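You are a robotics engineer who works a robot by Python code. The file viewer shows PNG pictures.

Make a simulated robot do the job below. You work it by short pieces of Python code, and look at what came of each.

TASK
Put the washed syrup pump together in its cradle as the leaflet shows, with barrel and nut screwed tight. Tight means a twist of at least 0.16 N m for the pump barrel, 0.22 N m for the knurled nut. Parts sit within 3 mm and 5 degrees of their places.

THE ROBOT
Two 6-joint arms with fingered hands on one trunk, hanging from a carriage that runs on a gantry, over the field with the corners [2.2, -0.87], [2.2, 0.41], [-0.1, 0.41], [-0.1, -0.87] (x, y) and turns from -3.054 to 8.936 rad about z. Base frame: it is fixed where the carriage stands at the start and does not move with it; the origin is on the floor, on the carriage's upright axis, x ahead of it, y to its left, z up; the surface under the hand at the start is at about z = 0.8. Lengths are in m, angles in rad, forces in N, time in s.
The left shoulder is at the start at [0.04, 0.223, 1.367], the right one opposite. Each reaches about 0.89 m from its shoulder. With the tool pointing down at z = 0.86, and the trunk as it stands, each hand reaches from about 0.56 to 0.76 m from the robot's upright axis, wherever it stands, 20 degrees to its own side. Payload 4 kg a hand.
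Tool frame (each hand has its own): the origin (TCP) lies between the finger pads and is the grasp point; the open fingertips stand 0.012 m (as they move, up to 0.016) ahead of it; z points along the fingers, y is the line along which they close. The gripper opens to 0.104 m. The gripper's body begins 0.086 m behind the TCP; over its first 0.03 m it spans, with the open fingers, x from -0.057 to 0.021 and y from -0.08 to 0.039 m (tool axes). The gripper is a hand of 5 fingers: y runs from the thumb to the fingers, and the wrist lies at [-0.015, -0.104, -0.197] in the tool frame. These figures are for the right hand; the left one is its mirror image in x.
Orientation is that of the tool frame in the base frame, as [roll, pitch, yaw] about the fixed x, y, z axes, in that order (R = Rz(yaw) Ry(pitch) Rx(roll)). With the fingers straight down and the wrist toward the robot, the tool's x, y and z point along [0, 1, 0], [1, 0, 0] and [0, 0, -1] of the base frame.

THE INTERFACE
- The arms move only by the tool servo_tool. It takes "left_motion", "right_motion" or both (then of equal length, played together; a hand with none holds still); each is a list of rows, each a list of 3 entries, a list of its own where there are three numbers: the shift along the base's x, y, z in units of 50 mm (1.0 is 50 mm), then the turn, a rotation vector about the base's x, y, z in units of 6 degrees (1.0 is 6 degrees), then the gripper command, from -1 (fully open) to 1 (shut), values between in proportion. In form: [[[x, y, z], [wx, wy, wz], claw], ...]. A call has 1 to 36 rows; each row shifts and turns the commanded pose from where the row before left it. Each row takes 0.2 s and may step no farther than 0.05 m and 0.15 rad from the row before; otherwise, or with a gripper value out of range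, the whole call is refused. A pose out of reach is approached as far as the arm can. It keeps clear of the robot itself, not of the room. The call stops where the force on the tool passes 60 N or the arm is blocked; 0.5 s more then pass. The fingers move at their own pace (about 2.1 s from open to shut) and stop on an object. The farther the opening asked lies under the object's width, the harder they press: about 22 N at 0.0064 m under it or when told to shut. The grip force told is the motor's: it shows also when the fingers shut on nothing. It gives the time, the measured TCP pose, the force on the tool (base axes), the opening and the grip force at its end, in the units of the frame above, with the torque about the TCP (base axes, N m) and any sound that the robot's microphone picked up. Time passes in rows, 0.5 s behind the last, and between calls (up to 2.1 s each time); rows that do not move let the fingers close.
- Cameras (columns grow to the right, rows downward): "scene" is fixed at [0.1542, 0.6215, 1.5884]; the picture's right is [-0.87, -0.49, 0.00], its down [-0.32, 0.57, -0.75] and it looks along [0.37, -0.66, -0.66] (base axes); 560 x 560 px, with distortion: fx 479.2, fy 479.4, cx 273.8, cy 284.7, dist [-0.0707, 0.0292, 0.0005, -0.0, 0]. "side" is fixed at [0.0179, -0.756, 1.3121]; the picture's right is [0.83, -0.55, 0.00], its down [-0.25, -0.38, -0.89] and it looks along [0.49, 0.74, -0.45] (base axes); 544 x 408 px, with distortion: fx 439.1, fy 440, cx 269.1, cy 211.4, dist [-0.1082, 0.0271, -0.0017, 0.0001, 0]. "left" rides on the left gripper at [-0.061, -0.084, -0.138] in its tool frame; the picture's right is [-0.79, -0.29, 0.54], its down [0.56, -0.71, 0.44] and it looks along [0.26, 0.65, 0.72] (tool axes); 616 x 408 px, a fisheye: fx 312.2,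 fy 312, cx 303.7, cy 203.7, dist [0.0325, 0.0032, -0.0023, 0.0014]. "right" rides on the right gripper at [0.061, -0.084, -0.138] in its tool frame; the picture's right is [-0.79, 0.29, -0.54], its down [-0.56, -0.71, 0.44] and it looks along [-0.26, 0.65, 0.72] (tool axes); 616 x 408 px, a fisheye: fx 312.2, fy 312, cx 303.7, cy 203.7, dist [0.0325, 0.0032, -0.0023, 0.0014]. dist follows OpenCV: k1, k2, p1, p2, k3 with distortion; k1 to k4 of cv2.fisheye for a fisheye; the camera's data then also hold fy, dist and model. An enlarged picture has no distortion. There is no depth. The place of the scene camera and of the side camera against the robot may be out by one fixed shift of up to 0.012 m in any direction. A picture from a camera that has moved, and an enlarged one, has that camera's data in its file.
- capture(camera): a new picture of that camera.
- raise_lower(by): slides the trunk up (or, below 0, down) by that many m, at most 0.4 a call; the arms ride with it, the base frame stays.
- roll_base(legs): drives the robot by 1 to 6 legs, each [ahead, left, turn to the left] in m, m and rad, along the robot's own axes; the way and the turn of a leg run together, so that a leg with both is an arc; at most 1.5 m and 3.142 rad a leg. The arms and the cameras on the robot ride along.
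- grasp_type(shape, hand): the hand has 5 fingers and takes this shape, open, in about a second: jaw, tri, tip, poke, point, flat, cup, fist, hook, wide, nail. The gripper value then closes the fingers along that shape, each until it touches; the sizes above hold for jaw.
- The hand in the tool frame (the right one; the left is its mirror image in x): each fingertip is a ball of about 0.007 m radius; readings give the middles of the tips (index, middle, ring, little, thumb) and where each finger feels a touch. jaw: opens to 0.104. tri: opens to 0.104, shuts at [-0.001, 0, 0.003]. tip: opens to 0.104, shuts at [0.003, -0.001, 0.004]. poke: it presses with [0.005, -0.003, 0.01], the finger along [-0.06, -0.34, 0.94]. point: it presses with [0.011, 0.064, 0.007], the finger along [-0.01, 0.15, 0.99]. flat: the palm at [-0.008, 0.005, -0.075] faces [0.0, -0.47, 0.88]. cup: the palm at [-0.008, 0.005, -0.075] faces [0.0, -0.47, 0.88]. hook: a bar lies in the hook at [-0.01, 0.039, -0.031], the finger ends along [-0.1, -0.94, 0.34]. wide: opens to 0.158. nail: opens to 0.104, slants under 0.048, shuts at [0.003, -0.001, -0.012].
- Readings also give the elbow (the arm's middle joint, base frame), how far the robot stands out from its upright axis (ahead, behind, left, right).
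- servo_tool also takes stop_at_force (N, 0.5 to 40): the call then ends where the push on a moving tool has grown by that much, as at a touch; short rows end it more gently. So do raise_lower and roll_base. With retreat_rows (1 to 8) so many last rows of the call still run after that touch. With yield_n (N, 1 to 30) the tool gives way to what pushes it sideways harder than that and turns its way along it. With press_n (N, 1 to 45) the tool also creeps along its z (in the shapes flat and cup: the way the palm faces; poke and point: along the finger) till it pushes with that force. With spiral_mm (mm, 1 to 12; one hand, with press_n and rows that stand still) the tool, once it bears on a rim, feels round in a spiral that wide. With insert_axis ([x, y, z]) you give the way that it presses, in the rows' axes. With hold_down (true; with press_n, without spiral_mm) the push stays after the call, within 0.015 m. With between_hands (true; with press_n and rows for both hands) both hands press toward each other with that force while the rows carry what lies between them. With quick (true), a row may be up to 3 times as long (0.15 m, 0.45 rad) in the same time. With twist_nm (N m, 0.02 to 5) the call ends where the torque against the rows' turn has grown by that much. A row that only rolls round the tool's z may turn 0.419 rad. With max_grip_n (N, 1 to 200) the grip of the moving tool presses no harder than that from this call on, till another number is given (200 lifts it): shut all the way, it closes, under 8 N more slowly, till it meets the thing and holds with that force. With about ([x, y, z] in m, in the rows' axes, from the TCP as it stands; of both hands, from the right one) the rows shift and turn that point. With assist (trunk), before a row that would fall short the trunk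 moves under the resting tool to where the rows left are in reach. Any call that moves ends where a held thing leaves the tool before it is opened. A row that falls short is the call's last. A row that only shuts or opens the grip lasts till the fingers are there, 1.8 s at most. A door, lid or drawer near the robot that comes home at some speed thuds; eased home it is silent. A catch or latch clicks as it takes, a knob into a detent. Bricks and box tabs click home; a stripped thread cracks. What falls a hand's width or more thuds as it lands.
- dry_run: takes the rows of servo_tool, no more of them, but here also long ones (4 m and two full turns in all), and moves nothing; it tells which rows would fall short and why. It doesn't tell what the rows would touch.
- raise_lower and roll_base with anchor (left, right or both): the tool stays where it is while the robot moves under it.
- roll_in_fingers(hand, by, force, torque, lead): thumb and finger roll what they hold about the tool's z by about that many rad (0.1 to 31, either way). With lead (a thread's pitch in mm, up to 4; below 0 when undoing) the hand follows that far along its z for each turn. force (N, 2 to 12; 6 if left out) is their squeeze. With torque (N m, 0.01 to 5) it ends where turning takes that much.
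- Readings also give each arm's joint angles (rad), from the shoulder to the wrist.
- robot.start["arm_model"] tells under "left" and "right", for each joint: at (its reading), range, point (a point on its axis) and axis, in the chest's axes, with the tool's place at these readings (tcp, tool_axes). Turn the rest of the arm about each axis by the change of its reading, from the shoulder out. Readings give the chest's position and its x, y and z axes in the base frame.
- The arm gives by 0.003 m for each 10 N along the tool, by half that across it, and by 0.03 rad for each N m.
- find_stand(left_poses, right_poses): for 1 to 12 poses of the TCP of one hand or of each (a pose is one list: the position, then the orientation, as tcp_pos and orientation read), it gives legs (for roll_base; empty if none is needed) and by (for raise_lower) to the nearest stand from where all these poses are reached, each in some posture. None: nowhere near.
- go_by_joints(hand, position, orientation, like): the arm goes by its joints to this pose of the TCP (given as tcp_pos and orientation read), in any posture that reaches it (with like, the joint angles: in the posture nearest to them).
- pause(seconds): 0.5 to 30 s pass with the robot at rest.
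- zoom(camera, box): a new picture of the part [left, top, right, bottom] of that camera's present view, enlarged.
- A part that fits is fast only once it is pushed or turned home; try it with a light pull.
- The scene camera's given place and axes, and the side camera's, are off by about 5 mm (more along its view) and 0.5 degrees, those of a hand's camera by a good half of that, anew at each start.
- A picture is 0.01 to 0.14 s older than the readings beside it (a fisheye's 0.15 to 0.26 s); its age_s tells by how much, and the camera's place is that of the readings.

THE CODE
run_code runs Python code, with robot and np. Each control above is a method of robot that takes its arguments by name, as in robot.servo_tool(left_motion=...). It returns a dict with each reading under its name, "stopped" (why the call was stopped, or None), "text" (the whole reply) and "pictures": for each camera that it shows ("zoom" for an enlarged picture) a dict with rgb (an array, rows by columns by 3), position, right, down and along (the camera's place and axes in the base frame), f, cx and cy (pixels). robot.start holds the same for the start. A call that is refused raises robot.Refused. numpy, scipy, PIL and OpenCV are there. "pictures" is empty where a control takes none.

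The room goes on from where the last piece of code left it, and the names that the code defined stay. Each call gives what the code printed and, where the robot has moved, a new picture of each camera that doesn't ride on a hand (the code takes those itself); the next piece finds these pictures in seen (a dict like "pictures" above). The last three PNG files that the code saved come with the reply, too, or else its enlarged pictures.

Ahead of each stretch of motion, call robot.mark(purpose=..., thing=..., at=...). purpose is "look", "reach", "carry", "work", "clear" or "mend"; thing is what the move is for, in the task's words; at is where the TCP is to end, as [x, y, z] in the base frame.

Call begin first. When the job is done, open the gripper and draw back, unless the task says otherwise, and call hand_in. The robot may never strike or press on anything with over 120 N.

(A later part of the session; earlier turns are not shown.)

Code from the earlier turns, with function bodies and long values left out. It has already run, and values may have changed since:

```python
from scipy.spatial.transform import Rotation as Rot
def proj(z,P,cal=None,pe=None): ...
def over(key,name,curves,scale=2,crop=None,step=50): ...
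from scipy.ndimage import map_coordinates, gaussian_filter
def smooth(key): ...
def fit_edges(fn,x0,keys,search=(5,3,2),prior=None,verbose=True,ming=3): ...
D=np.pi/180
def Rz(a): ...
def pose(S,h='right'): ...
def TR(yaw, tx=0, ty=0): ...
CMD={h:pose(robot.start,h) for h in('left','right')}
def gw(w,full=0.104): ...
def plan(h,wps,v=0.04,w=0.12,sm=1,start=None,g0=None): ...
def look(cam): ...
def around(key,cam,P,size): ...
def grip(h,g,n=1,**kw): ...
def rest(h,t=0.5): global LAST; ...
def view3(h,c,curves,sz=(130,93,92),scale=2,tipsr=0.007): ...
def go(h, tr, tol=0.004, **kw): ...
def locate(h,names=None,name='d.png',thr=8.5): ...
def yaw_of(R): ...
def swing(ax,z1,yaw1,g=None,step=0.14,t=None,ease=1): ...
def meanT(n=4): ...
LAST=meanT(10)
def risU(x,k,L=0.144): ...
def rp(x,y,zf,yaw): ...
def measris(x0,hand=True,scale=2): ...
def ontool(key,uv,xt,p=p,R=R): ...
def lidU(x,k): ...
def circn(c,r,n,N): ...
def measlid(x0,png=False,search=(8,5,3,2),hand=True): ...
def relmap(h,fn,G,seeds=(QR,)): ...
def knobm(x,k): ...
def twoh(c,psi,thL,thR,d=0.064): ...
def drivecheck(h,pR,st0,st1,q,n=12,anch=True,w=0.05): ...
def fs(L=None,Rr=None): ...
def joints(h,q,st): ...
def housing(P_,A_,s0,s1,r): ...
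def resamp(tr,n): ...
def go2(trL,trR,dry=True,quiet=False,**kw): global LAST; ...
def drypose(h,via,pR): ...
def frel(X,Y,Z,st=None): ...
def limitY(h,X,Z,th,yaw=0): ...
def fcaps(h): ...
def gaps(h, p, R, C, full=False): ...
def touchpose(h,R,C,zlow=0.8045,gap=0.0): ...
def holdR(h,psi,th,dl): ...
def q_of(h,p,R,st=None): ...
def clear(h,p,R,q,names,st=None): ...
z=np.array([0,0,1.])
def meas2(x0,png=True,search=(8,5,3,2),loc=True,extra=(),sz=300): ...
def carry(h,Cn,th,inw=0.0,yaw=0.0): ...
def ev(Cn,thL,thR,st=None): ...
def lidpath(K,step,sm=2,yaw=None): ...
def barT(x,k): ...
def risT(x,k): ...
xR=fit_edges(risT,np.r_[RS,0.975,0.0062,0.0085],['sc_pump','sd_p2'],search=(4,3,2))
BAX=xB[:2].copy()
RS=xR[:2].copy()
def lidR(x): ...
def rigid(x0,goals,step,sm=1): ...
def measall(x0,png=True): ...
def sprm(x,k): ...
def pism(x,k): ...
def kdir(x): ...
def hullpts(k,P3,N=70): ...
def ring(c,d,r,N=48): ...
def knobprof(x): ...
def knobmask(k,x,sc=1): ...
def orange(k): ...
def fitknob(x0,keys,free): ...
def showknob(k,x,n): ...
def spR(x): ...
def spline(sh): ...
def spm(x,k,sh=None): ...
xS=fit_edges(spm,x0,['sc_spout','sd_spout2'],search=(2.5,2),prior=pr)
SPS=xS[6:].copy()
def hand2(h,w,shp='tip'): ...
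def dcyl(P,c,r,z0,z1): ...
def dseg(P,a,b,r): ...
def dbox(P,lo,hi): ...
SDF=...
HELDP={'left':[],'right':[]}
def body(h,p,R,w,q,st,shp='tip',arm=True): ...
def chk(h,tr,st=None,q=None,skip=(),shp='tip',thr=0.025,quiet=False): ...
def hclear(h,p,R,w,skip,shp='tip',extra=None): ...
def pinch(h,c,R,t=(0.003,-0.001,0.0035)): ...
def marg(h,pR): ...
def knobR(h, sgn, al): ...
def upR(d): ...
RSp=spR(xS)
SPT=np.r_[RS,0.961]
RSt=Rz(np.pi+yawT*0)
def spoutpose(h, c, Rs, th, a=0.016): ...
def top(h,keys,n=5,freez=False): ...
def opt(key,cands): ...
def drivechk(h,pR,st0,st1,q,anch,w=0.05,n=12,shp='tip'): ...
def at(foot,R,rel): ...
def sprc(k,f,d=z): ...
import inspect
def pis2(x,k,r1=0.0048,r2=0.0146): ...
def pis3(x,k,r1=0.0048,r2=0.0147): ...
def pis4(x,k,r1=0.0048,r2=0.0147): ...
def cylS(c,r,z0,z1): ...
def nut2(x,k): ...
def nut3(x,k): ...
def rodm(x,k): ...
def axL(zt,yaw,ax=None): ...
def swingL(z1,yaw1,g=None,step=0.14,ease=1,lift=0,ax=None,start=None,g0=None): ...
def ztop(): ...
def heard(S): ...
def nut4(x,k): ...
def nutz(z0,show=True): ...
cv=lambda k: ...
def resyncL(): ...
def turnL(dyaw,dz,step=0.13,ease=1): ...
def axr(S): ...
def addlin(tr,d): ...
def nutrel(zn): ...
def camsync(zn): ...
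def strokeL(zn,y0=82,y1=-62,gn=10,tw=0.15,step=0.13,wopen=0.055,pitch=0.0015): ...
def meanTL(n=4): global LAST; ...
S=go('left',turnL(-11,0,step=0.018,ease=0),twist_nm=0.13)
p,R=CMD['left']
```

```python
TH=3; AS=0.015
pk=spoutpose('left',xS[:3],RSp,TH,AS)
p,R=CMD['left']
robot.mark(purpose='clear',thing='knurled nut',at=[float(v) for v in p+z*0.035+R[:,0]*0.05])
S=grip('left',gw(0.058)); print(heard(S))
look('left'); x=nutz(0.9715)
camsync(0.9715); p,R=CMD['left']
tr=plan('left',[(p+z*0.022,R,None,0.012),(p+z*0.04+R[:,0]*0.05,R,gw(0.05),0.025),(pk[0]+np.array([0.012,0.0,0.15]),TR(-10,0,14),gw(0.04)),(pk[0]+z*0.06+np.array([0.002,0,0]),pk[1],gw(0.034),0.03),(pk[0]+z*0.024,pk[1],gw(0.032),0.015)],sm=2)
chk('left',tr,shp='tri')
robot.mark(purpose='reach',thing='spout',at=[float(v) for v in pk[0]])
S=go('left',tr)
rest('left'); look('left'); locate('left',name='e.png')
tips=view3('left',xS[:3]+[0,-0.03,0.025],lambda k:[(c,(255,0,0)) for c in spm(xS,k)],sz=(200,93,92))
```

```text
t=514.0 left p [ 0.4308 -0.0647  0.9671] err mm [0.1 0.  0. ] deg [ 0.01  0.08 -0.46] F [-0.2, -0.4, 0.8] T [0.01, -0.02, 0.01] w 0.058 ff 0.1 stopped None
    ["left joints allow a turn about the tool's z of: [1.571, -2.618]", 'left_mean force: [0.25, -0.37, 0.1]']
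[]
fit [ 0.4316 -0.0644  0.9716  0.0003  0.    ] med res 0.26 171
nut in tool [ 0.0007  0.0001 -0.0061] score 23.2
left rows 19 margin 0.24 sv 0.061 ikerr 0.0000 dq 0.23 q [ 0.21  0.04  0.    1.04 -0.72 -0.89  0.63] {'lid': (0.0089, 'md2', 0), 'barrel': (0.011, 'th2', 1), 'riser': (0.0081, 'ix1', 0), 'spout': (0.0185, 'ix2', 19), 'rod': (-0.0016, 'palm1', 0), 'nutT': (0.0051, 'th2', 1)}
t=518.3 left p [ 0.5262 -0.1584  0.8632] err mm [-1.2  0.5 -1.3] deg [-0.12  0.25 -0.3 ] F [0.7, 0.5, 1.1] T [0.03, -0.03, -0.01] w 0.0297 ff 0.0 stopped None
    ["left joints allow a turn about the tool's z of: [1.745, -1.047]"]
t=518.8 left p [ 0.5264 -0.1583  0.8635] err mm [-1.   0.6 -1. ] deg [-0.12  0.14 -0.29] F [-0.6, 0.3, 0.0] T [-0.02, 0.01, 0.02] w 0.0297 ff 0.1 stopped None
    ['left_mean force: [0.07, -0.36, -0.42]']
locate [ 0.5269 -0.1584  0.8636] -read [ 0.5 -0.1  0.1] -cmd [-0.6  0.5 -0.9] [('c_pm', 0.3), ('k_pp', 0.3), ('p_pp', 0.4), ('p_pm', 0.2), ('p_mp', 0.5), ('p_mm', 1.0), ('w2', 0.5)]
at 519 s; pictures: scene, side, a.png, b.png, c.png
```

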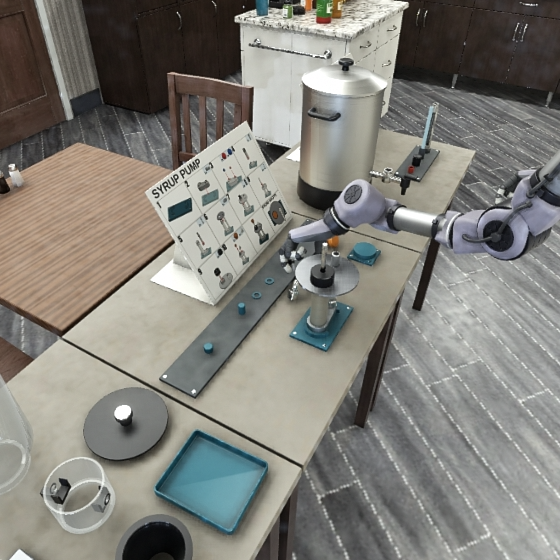

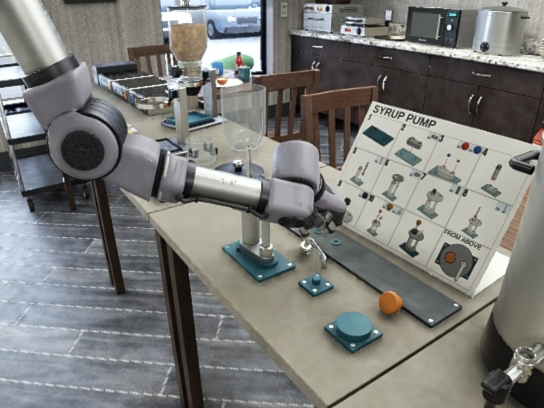

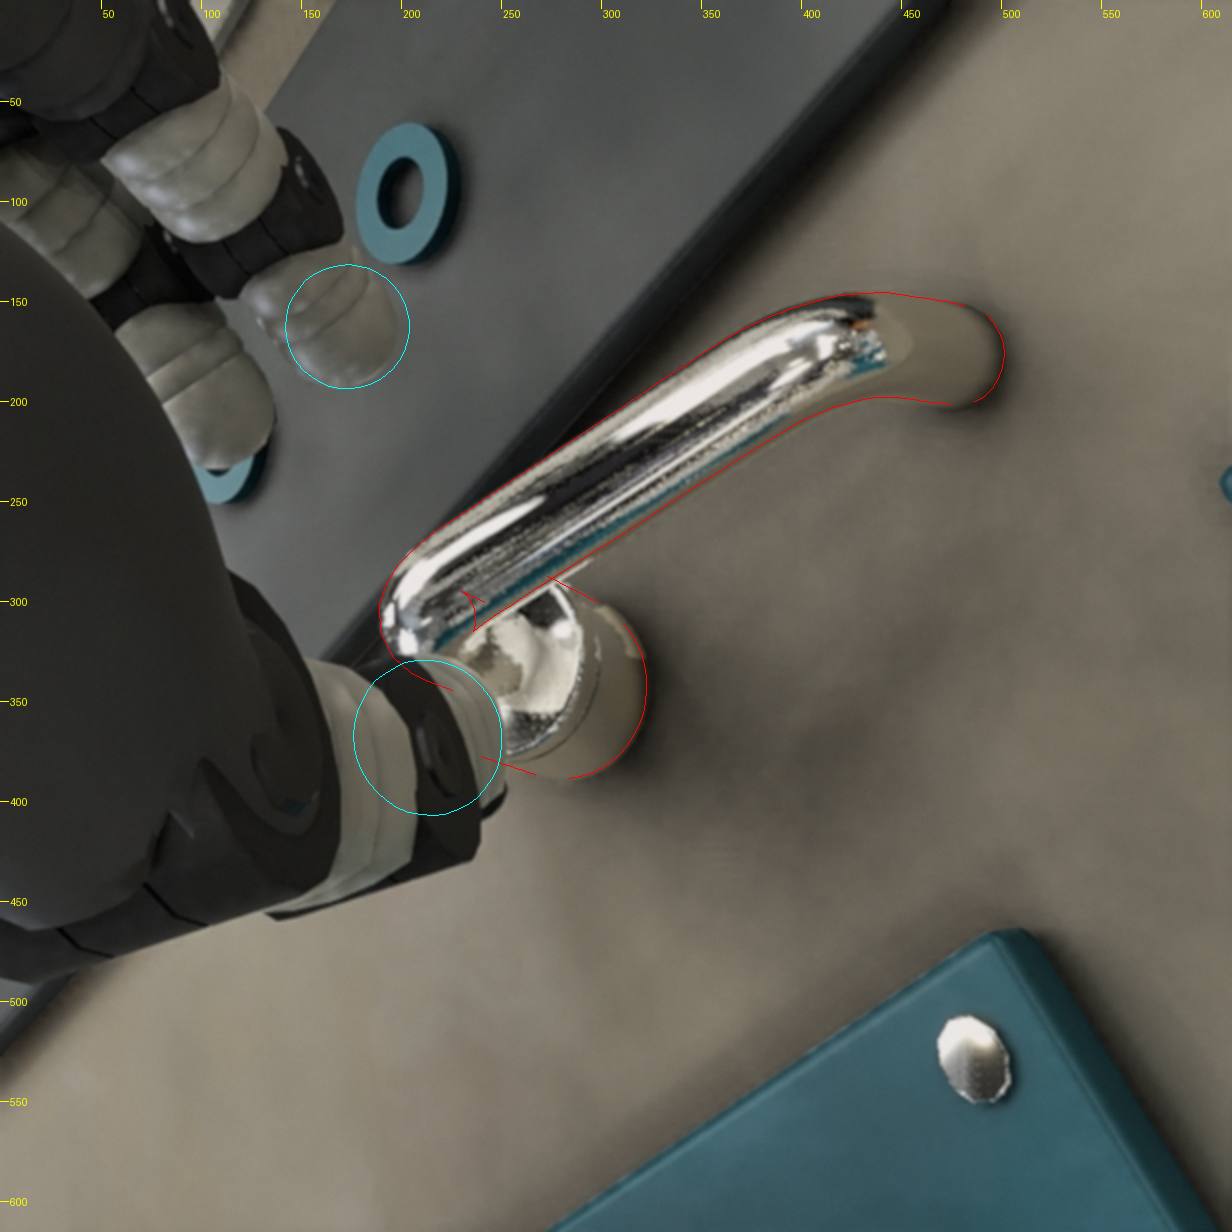

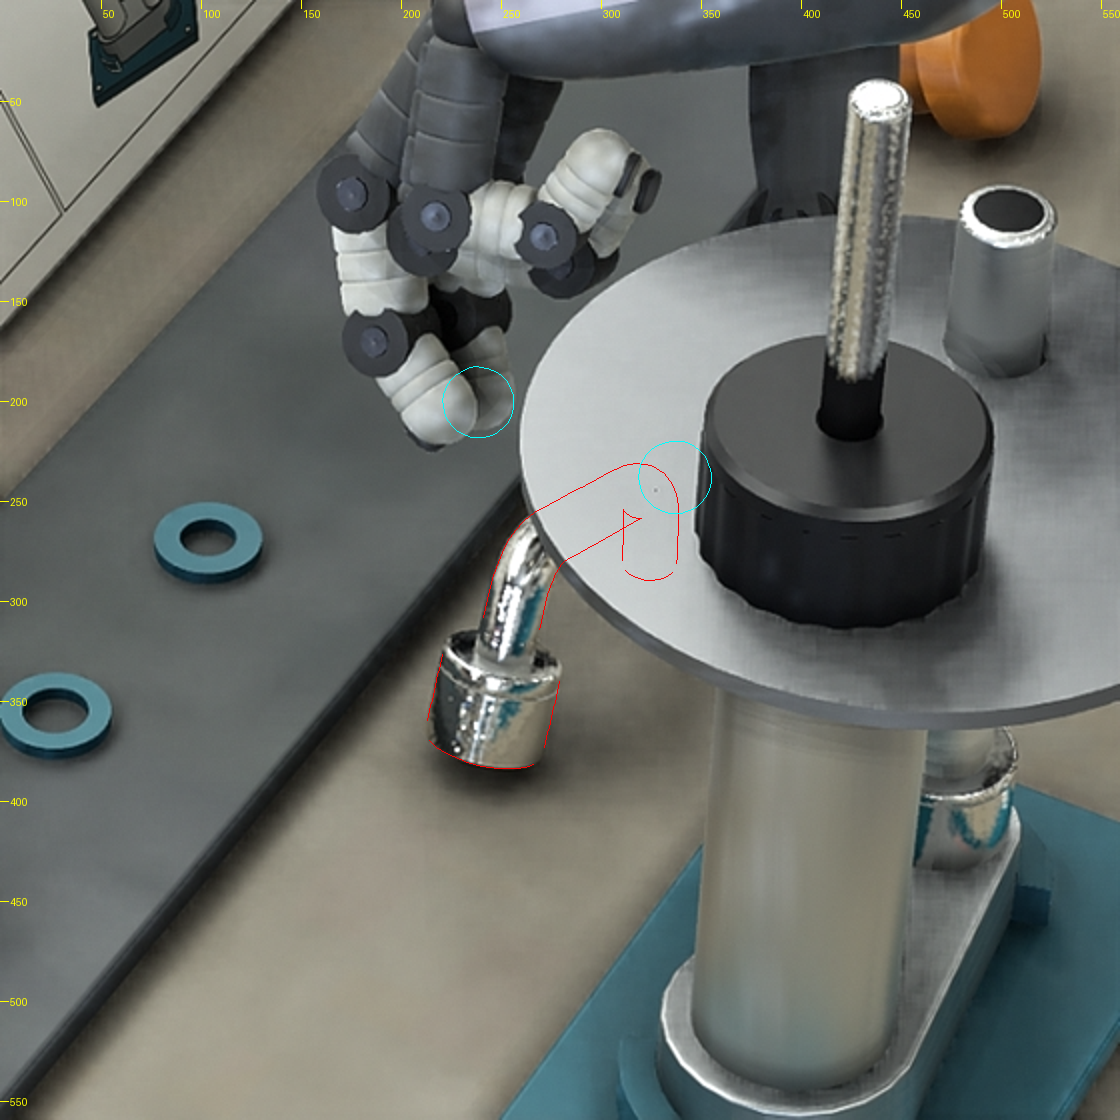

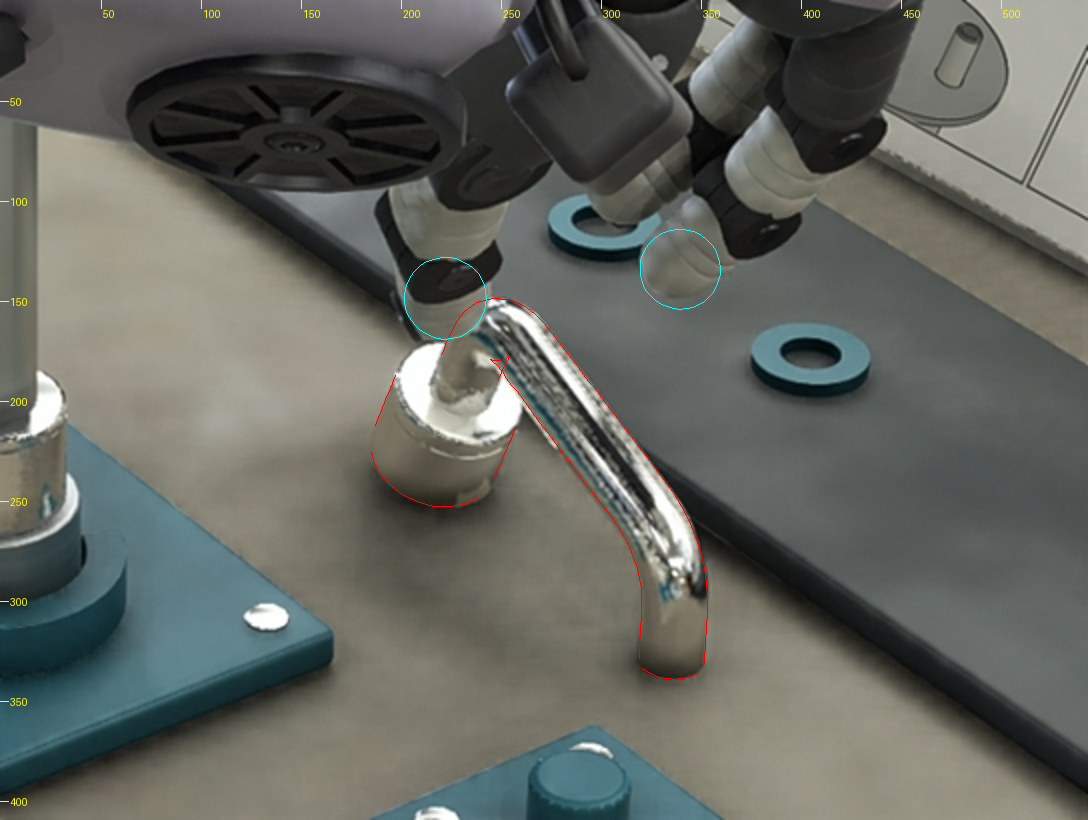

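```python
xS1=fit_edges(lambda x,k:spm(x,k,SPS),xS[:6],['h','sd'],search=(4,2),prior=[0.002,0.002,0.0005,0.03,0.02,0.03])
pk=spoutpose('left',xS1[:3],spR(xS1),TH,AS); pk=(pk[0]+pk[1][:,2]*0.0004,pk[1])
tr=plan('left',[(pk[0]+z*0.012,pk[1],gw(0.028),0.006),(pk[0],pk[1],gw(0.024),0.005)],sm=0)
chk('left',tr,shp='tri')
S=go('left',tr,stop_at_force=3)
rest('left'); look('left'); locate('left',name='e.png')
p,R=CMD['left']; print('pipe in tool',R.T@(xS1[:3]+spR(xS1)@np.array([AS,0,0.0423])-p), LAST['left_fingertips'])
tips=view3('left',xS[:3]+[0,-0.03,0.025],lambda k:[(c,(255,0,0)) for c in spm(xS1,k,SPS)],sz=(200,130,92))
```

```text
fit [ 0.5268 -0.1262  0.8046 -1.6018  0.3775 -0.007 ] med res 0.39 289
left rows 5 margin 0.24 sv 0.074 ikerr 0.0000 dq 0.03 q [ 0.24  0.05  0.    0.92 -0.77 -0.81  0.71] {'lid': (0.0148, 'flange', 5), 'spout': (0.0056, 'th2', 5), 'rack': (0.0201, 'ix2', 5)}
t=520.3 left p [ 0.5279 -0.159   0.8408] err mm [ 0.8 -0.1  0.5] deg [0.18 0.07 0.01] F [0.6, 0.5, 0.8] T [0.0, -0.01, 0.02] w 0.023 ff 0.2 stopped None
    ["left joints allow a turn about the tool's z of: [1.571, -0.873]"]
t=520.8 left p [ 0.5281 -0.1592  0.841 ] err mm [ 1.  -0.3  0.7] deg [0.18 0.07 0.01] F [0.0, 0.6, -0.2] T [0.02, 0.0, 0.01] w 0.023 ff 0.1 stopped None
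    ['left_mean force: [0.2, 0.15, -0.18]']
locate [ 0.5273 -0.159   0.8402] -read [-0.8  0.2 -0.8] -cmd [ 0.2 -0.1 -0.1] [('c_pm', 0.3), ('k_pp', 0.7), ('p_pp', 0.4), ('p_pm', 0.3), ('p_mp', 0.1), ('p_mm', 0.8)]
pipe in tool [ 0.0021 -0.0012  0.0031] [[-0.0074, 0.0186, 0.0042], [0.0095, 0.0183, 0.0037], [0.0254, -0.0069, -0.0553], [0.0424, -0.0103, -0.062], [0.0, -0.0196, 0.0041]]
at 521 s; pictures: scene, side, a.png, b.png, c.png
```

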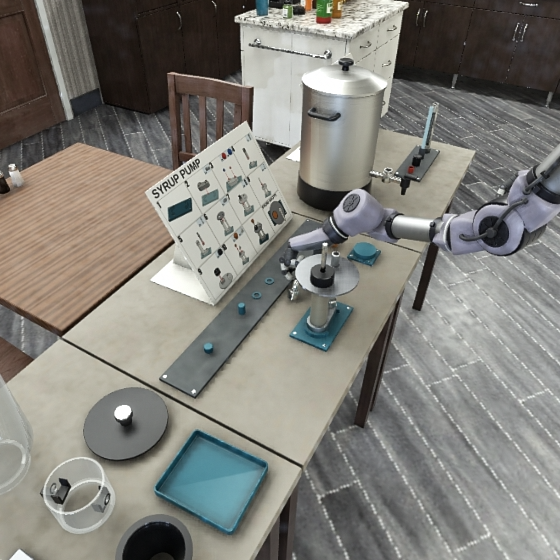

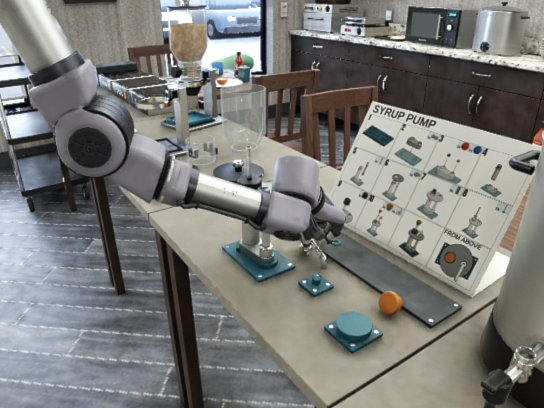

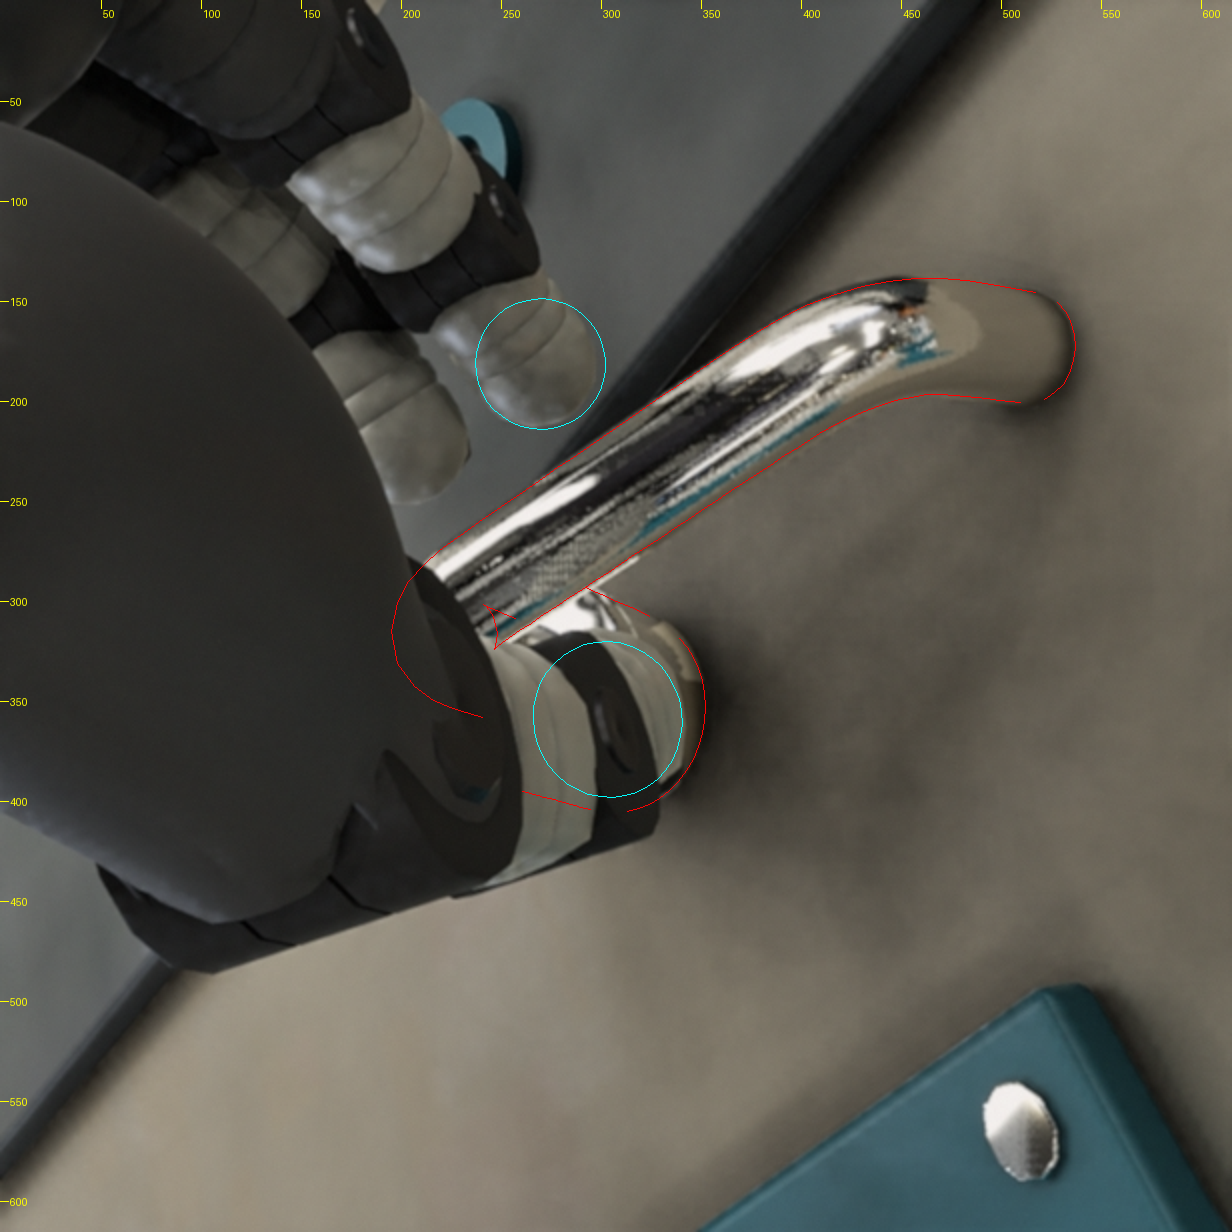

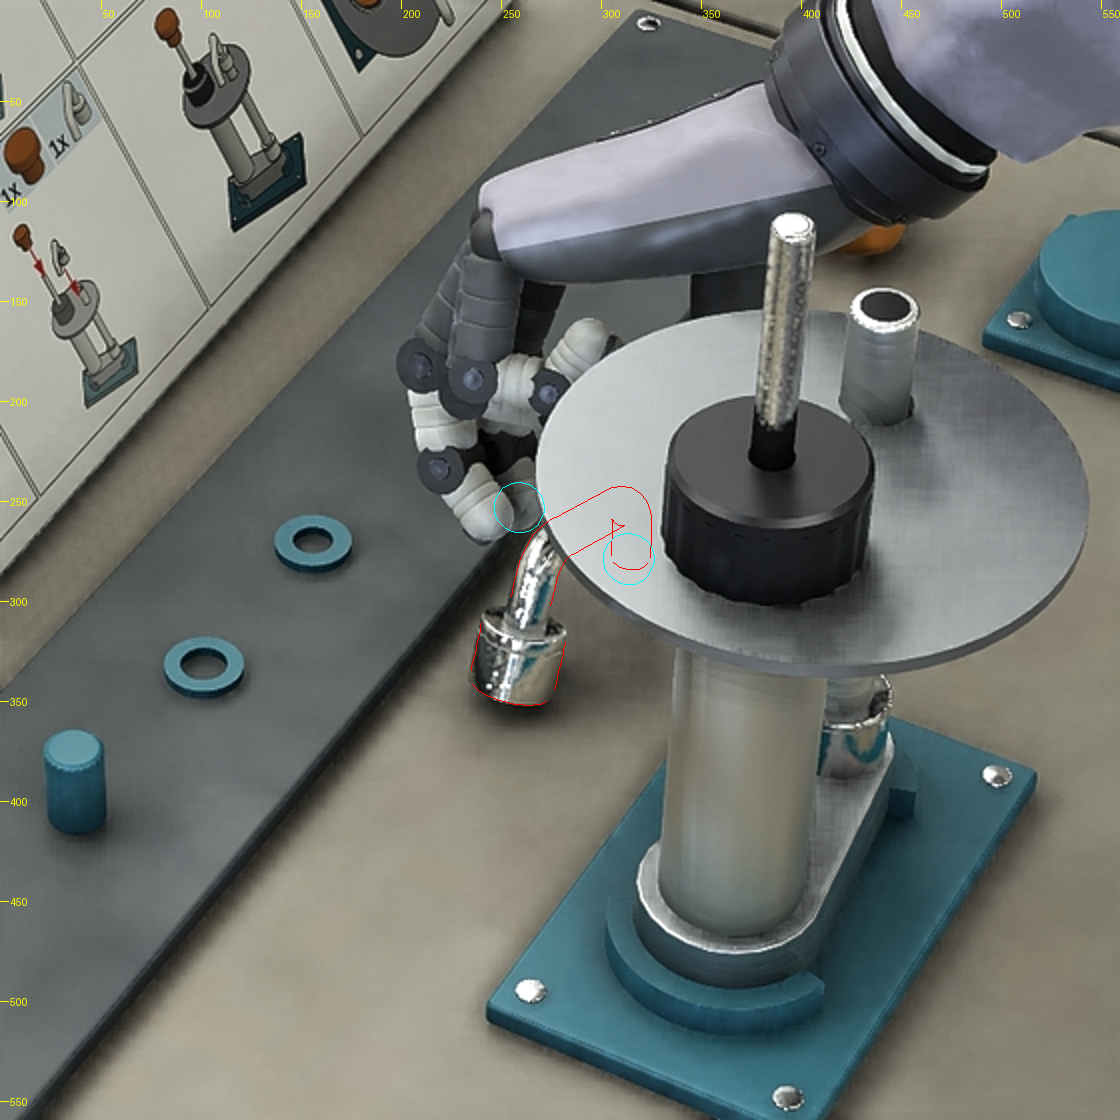

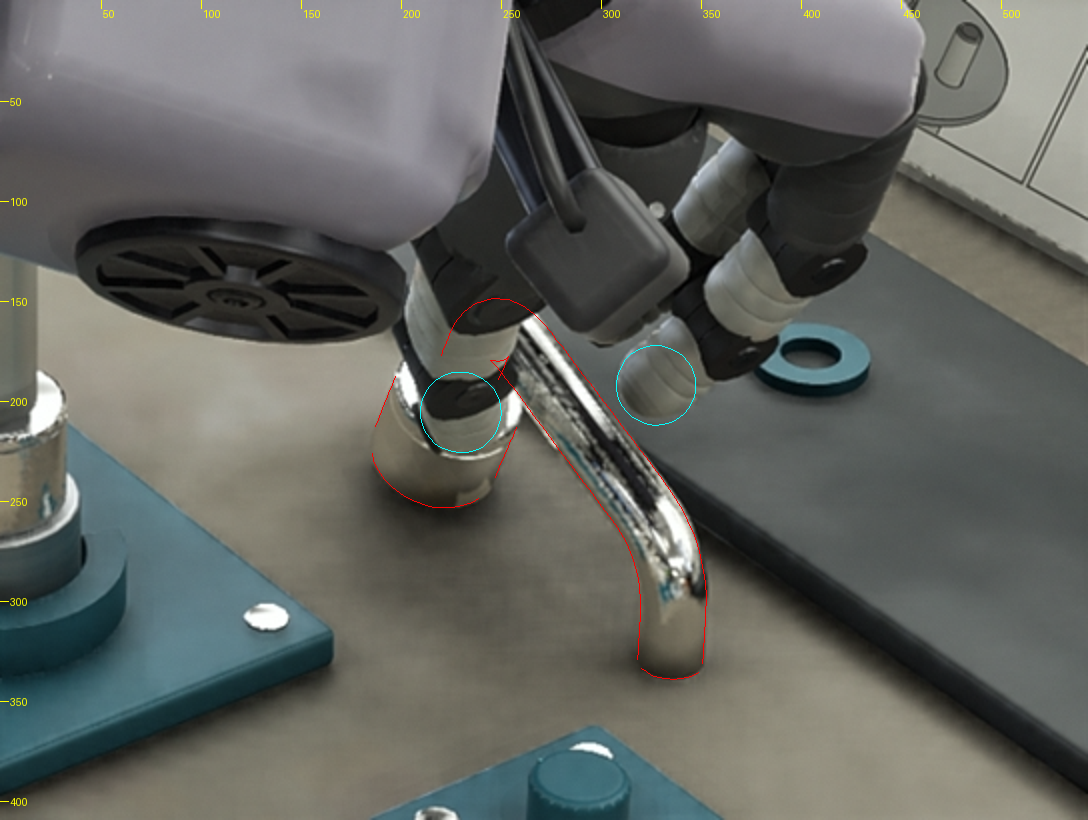

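```python
S=grip('left',1.0,max_grip_n=12)
print(S['left_fingertips'],S['left_touch'])
look('left'); locate('left',name='e.png')
view3('left',xS[:3]+[0,-0.03,0.025],[],sz=(200,93,92))
xS2=fit_edges(lambda x,k:spm(x,k,SPS),xS1,['h','sd'],search=(7,4,2),prior=[0.003,0.003,0.002,0.05,0.05,0.05])
for k,n in zip(['h','sc','sd'],'abc'): over(k,n+'.png',[(c,(255,0,0)) for c in spm(xS2,k,SPS)],scale=2)
```

```text
t=521.9 left p [ 0.528  -0.1592  0.8409] err mm [ 0.7 -0.2  0.7] deg [ 0.03 -0.03  0.03] F [-0.2, 0.0, 0.5] T [0.02, -0.06, 0.01] w 0.0071 ff 12.1 stopped None
    ["left joints allow a turn about the tool's z of: [1.571, -0.873]", 'left_mean force: [0.2, -0.21, 0.14]', 'left_touch: [[-0.0059, 0.0038, 0.0034], [0.0102, 0.0038, 0.0052], -, -, [-0.0001, -0.0082, 0.0035]]']
[[-0.0061, 0.0086, 0.0038], [0.0101, 0.0088, 0.0039], [0.026, -0.0065, -0.056], [0.0421, -0.0101, -0.0627], [0.0008, -0.0143, 0.003]] [[-0.0059, 0.0038, 0.0034], [0.0102, 0.0038, 0.0052], None, None, [-0.0001, -0.0082, 0.0035]]
locate [ 0.5277 -0.1591  0.8406] -read [-0.3  0.1 -0.3] -cmd [ 0.4 -0.1  0.4] [('c_pm', 0.4), ('k_pp', 0.4), ('p_pp', 0.7), ('p_pm', 0.3), ('p_mp', 0.0), ('p_mm', 0.8)]
fit [ 0.5277 -0.1252  0.804  -1.5663  0.4024  0.0398] med res 0.66 231
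at 522 s; pictures: scene, side, a.png, b.png, c.png
```

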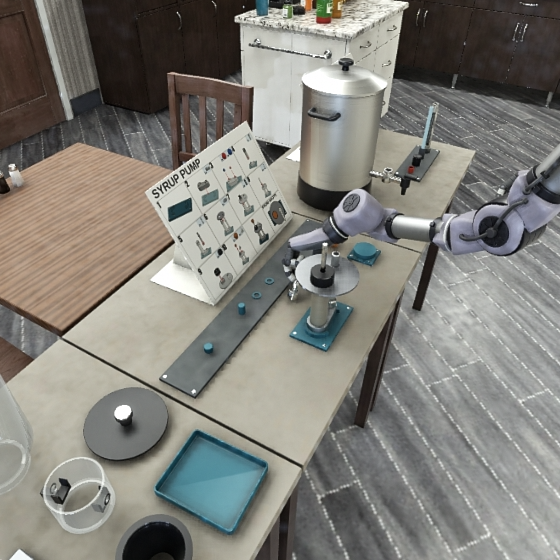

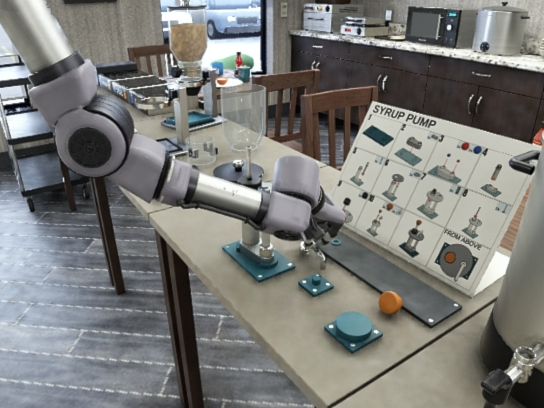

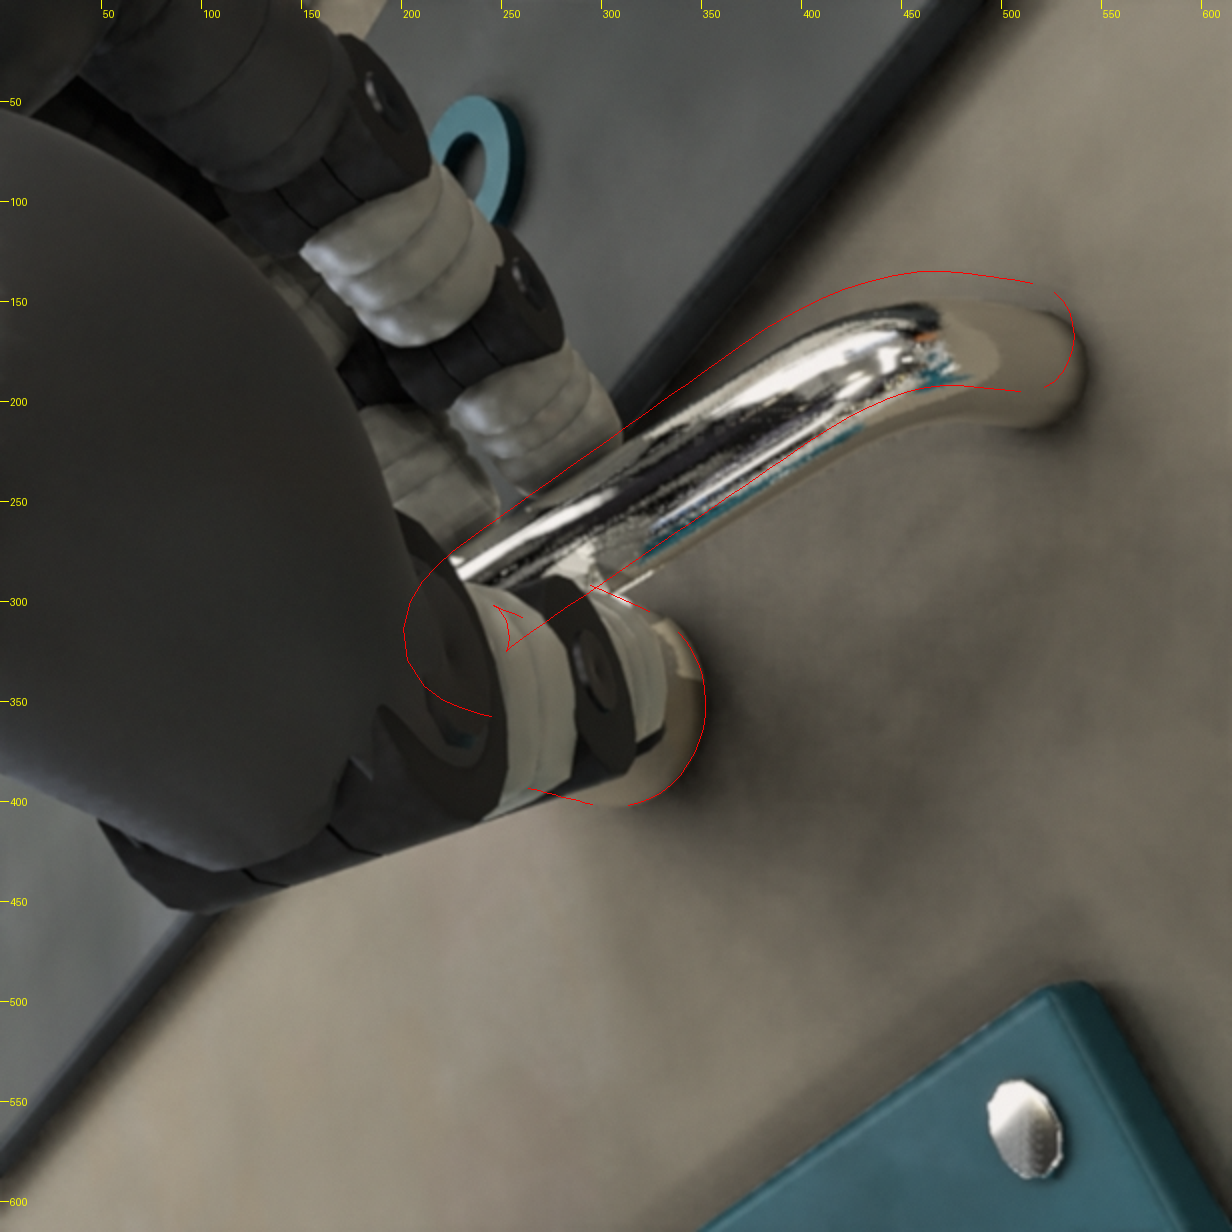

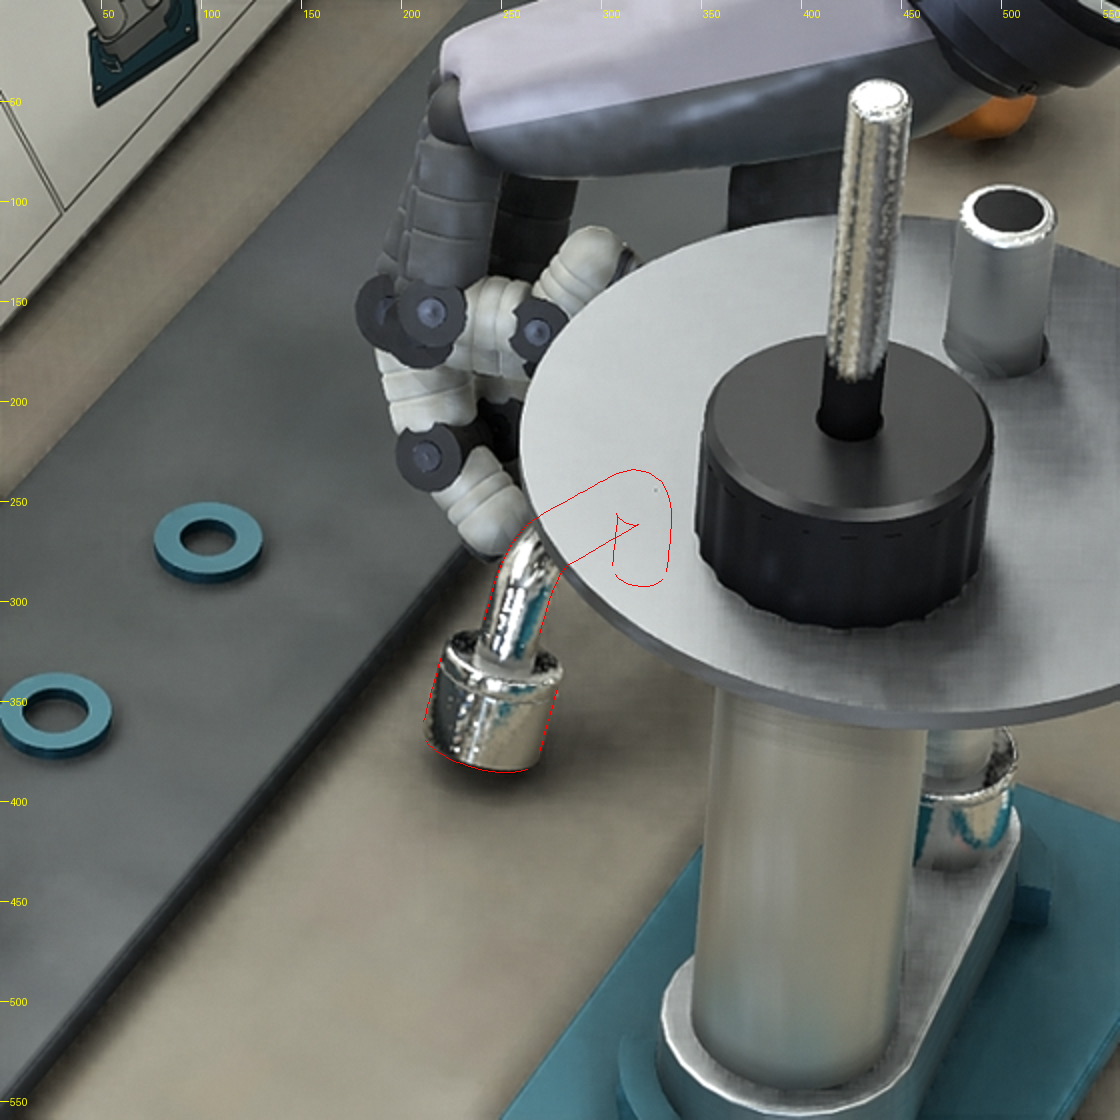

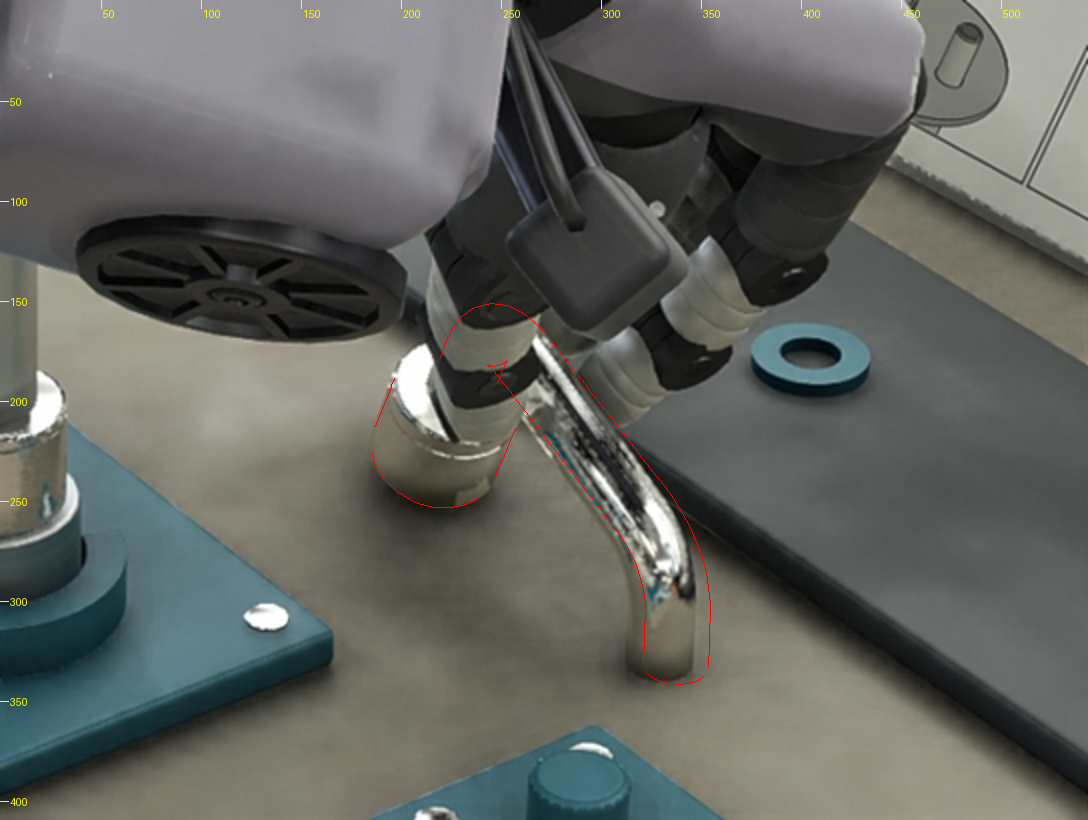

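```python
def escore(fn,x,keys,clip=14):
    s=0;n=0
    for k in keys:
        im=smooth(k)
        for c in fn(x,k):
            uv=proj(k,c); t=np.gradient(uv,axis=0); t/=np.linalg.norm(t,axis=1)[:,None]+1e-12; nn=np.c_[-t[:,1],t[:,0]]
            a=uv+nn*1.0;b=uv-nn*1.0
            g=np.sqrt(sum((map_coordinates(im[...,ch],[a[:,1],a[:,0]],order=1,mode='nearest')-map_coordinates(im[...,ch],[b[:,1],b[:,0]],order=1,mode='nearest'))**2 for ch in range(3)))
            s+=np.minimum(g,clip).sum(); n+=len(g)
    return s/n
def multifit(fn,x0,keys,sig,prior,N=14,search=(4,2.5,1.5),seed=0):
    rng=np.random.default_rng(seed); R_=[]
    for i in range(N):
        xs=np.array(x0)+(rng.normal(size=len(x0))*sig if i else 0)
        x=fit_edges(fn,xs,keys,search=search,prior=prior,verbose=False); R_.append((escore(fn,x,keys),x))
    R_.sort(key=lambda r:-r[0])
    for s,x in R_[:3]: print(round(s,2),x.round(4))
    return R_[0][1]
fsp=lambda x,k:spm(x,k,SPS)
x0=xS1+np.array([0,0,0,-0.025,0,0.02])
xS2=multifit(fsp,x0,['h','sd','sc'],np.array([0.0004,0.0004,0.0002,0.012,0.006,0.015]),[0.003,0.003,0.002,0.05,0.05,0.05])
for k,n in zip(['h','sd'],'ac'): over(k,n+'.png',[(c,(255,0,0)) for c in spm(xS2,k,SPS)],scale=1)
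p,R=CMD['left']; relSp=R.T@(xS2[:3]-p); RrelSp=R.T@spR(xS2)
SDF.pop('spout',None); Pl=spline(SPS)
HELDP['left']=[(relSp+RrelSp@[0,0,0.009],relSp+RrelSp@[0,0,0.01],0.0135)]+[(relSp+RrelSp@Pl[i],relSp+RrelSp@Pl[j],0.0056) for i,j in((0,12),(12,40),(40,len(Pl)-1))]
def spAt(c,Rs): R=Rs@RrelSp.T; return np.array(c)-R@relSp,R
xR1=fit_edges(risT,xR,['r1','r2'][1:]+['sc'],search=(4,2),prior=[0.003,0.003,0.0005,0.0002,0.0002])
RSt2=Rz(-0.8*D)@RSt
pl=spAt(np.r_[xR1[:2],0.9758+0.008],RSt2)
tr=plan('left',[(p+z*0.015,R,None,0.008),(p+z*0.06+np.array([0.003,0,0]),R,None,0.03),(p+np.array([0.0,-0.02,0.17]),TR(-35,0,12),None),(pl[0]+np.array([0.03,-0.03,0.018]),Rz(12*D)@pl[1],None),(pl[0]+z*0.008,pl[1],None,0.02),(pl[0],pl[1],None,0.008)],sm=3,w=0.11)
chk('left',tr,shp='tri')
```

```text
9.45 [ 0.5274 -0.126   0.8045 -1.6372  0.3715  0.0192]
9.44 [ 0.5274 -0.126   0.8045 -1.6379  0.3718  0.0174]
9.44 [ 0.5275 -0.126   0.8045 -1.6304  0.3724  0.0405]
fit [ 0.4303 -0.1242  0.9758  0.0061  0.0085] med res 0.18 129
left rows 22 margin 0.24 sv 0.064 ikerr 0.0000 dq 0.15 q [-0.2   0.91  0.    2.02  1.28 -1.18 -0.85] {'lid': (0.0156, 'flange', 0), 'riser': (0.0035, 'held', 22), 'table': (-0.0059, 'held', 0), 'rack': (0.0168, 'held', 0)}
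at 522 s; pictures: a.png, c.png
```

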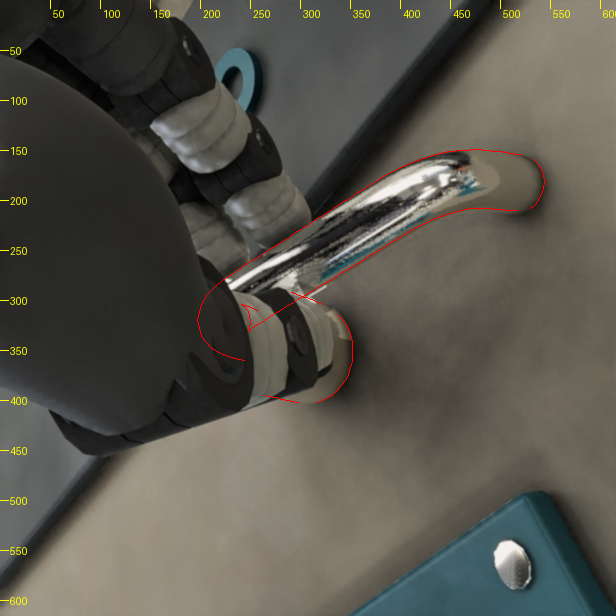

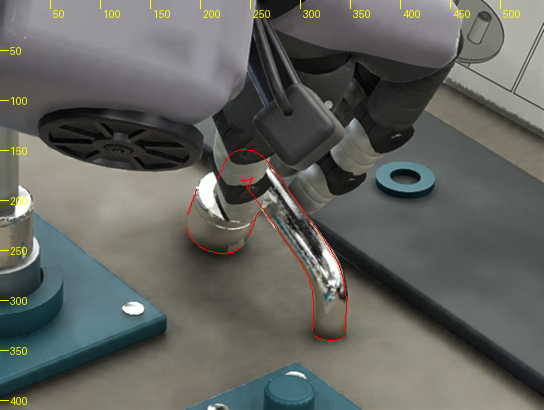

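```python
robot.mark(purpose='carry',thing='spout',at=[float(v) for v in pl[0]-z*0.022])
S=go('left',tr)
rest('left'); look('left'); locate('left',name='e.png')
def spx(c,Rs):
    yaw=np.arctan2(Rs[1,0],Rs[0,0]); e=Rot.from_matrix(Rs).as_euler('ZYX'); return np.r_[c,e]
p,R=CMD['left']; x0=spx(p+R@relSp,R@RrelSp); print(x0)
tips=view3('left',np.r_[RS,1.0]+[-0.015,0,0],lambda k:[(c,(255,0,0)) for c in spm(x0,k,SPS)]+[(c,(0,255,0)) for c in risT(xR1,k)],sz=(200,93,92),tipsr=0)
```

```text
t=526.8 left p [ 0.4122 -0.1266  1.0297] err mm [-0.3  0.7  0.3] deg [-0.23 -0.06  0.07] F [0.0, 0.3, -0.4] T [0.0, -0.04, 0.01] w 0.0051 ff 11.7 stopped None
    ["left joints allow a turn about the tool's z of: [0.873, -3.142]", 'left_touch: [[-0.0053, 0.0046, 0.004], [0.0099, 0.0038, 0.0052], -, -, [0.0005, -0.0076, 0.0037]]']
t=527.3 left p [ 0.4122 -0.1267  1.0298] err mm [-0.3  0.6  0.4] deg [-0.23 -0.06  0.07] F [0.1, 0.9, -0.6] T [0.01, -0.03, 0.02] w 0.0046 ff 12.0 stopped None
    ['left_mean force: [-0.36, -0.19, -0.44]', 'left_touch: [[-0.0061, 0.0034, 0.0054], [0.0102, 0.004, 0.0054], -, -, [-0.0001, -0.0083, 0.004]]']
locate [ 0.4122 -0.1269  1.0297] -read [-0.  -0.2 -0.1] -cmd [-0.4  0.4  0.2] [('c_mp', 1.0), ('w2', 13.3)]
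[ 0.4299 -0.1239  0.984   3.1287  0.0003  0.0033]
at 527 s; pictures: scene, side, a.png, b.png, c.png
```

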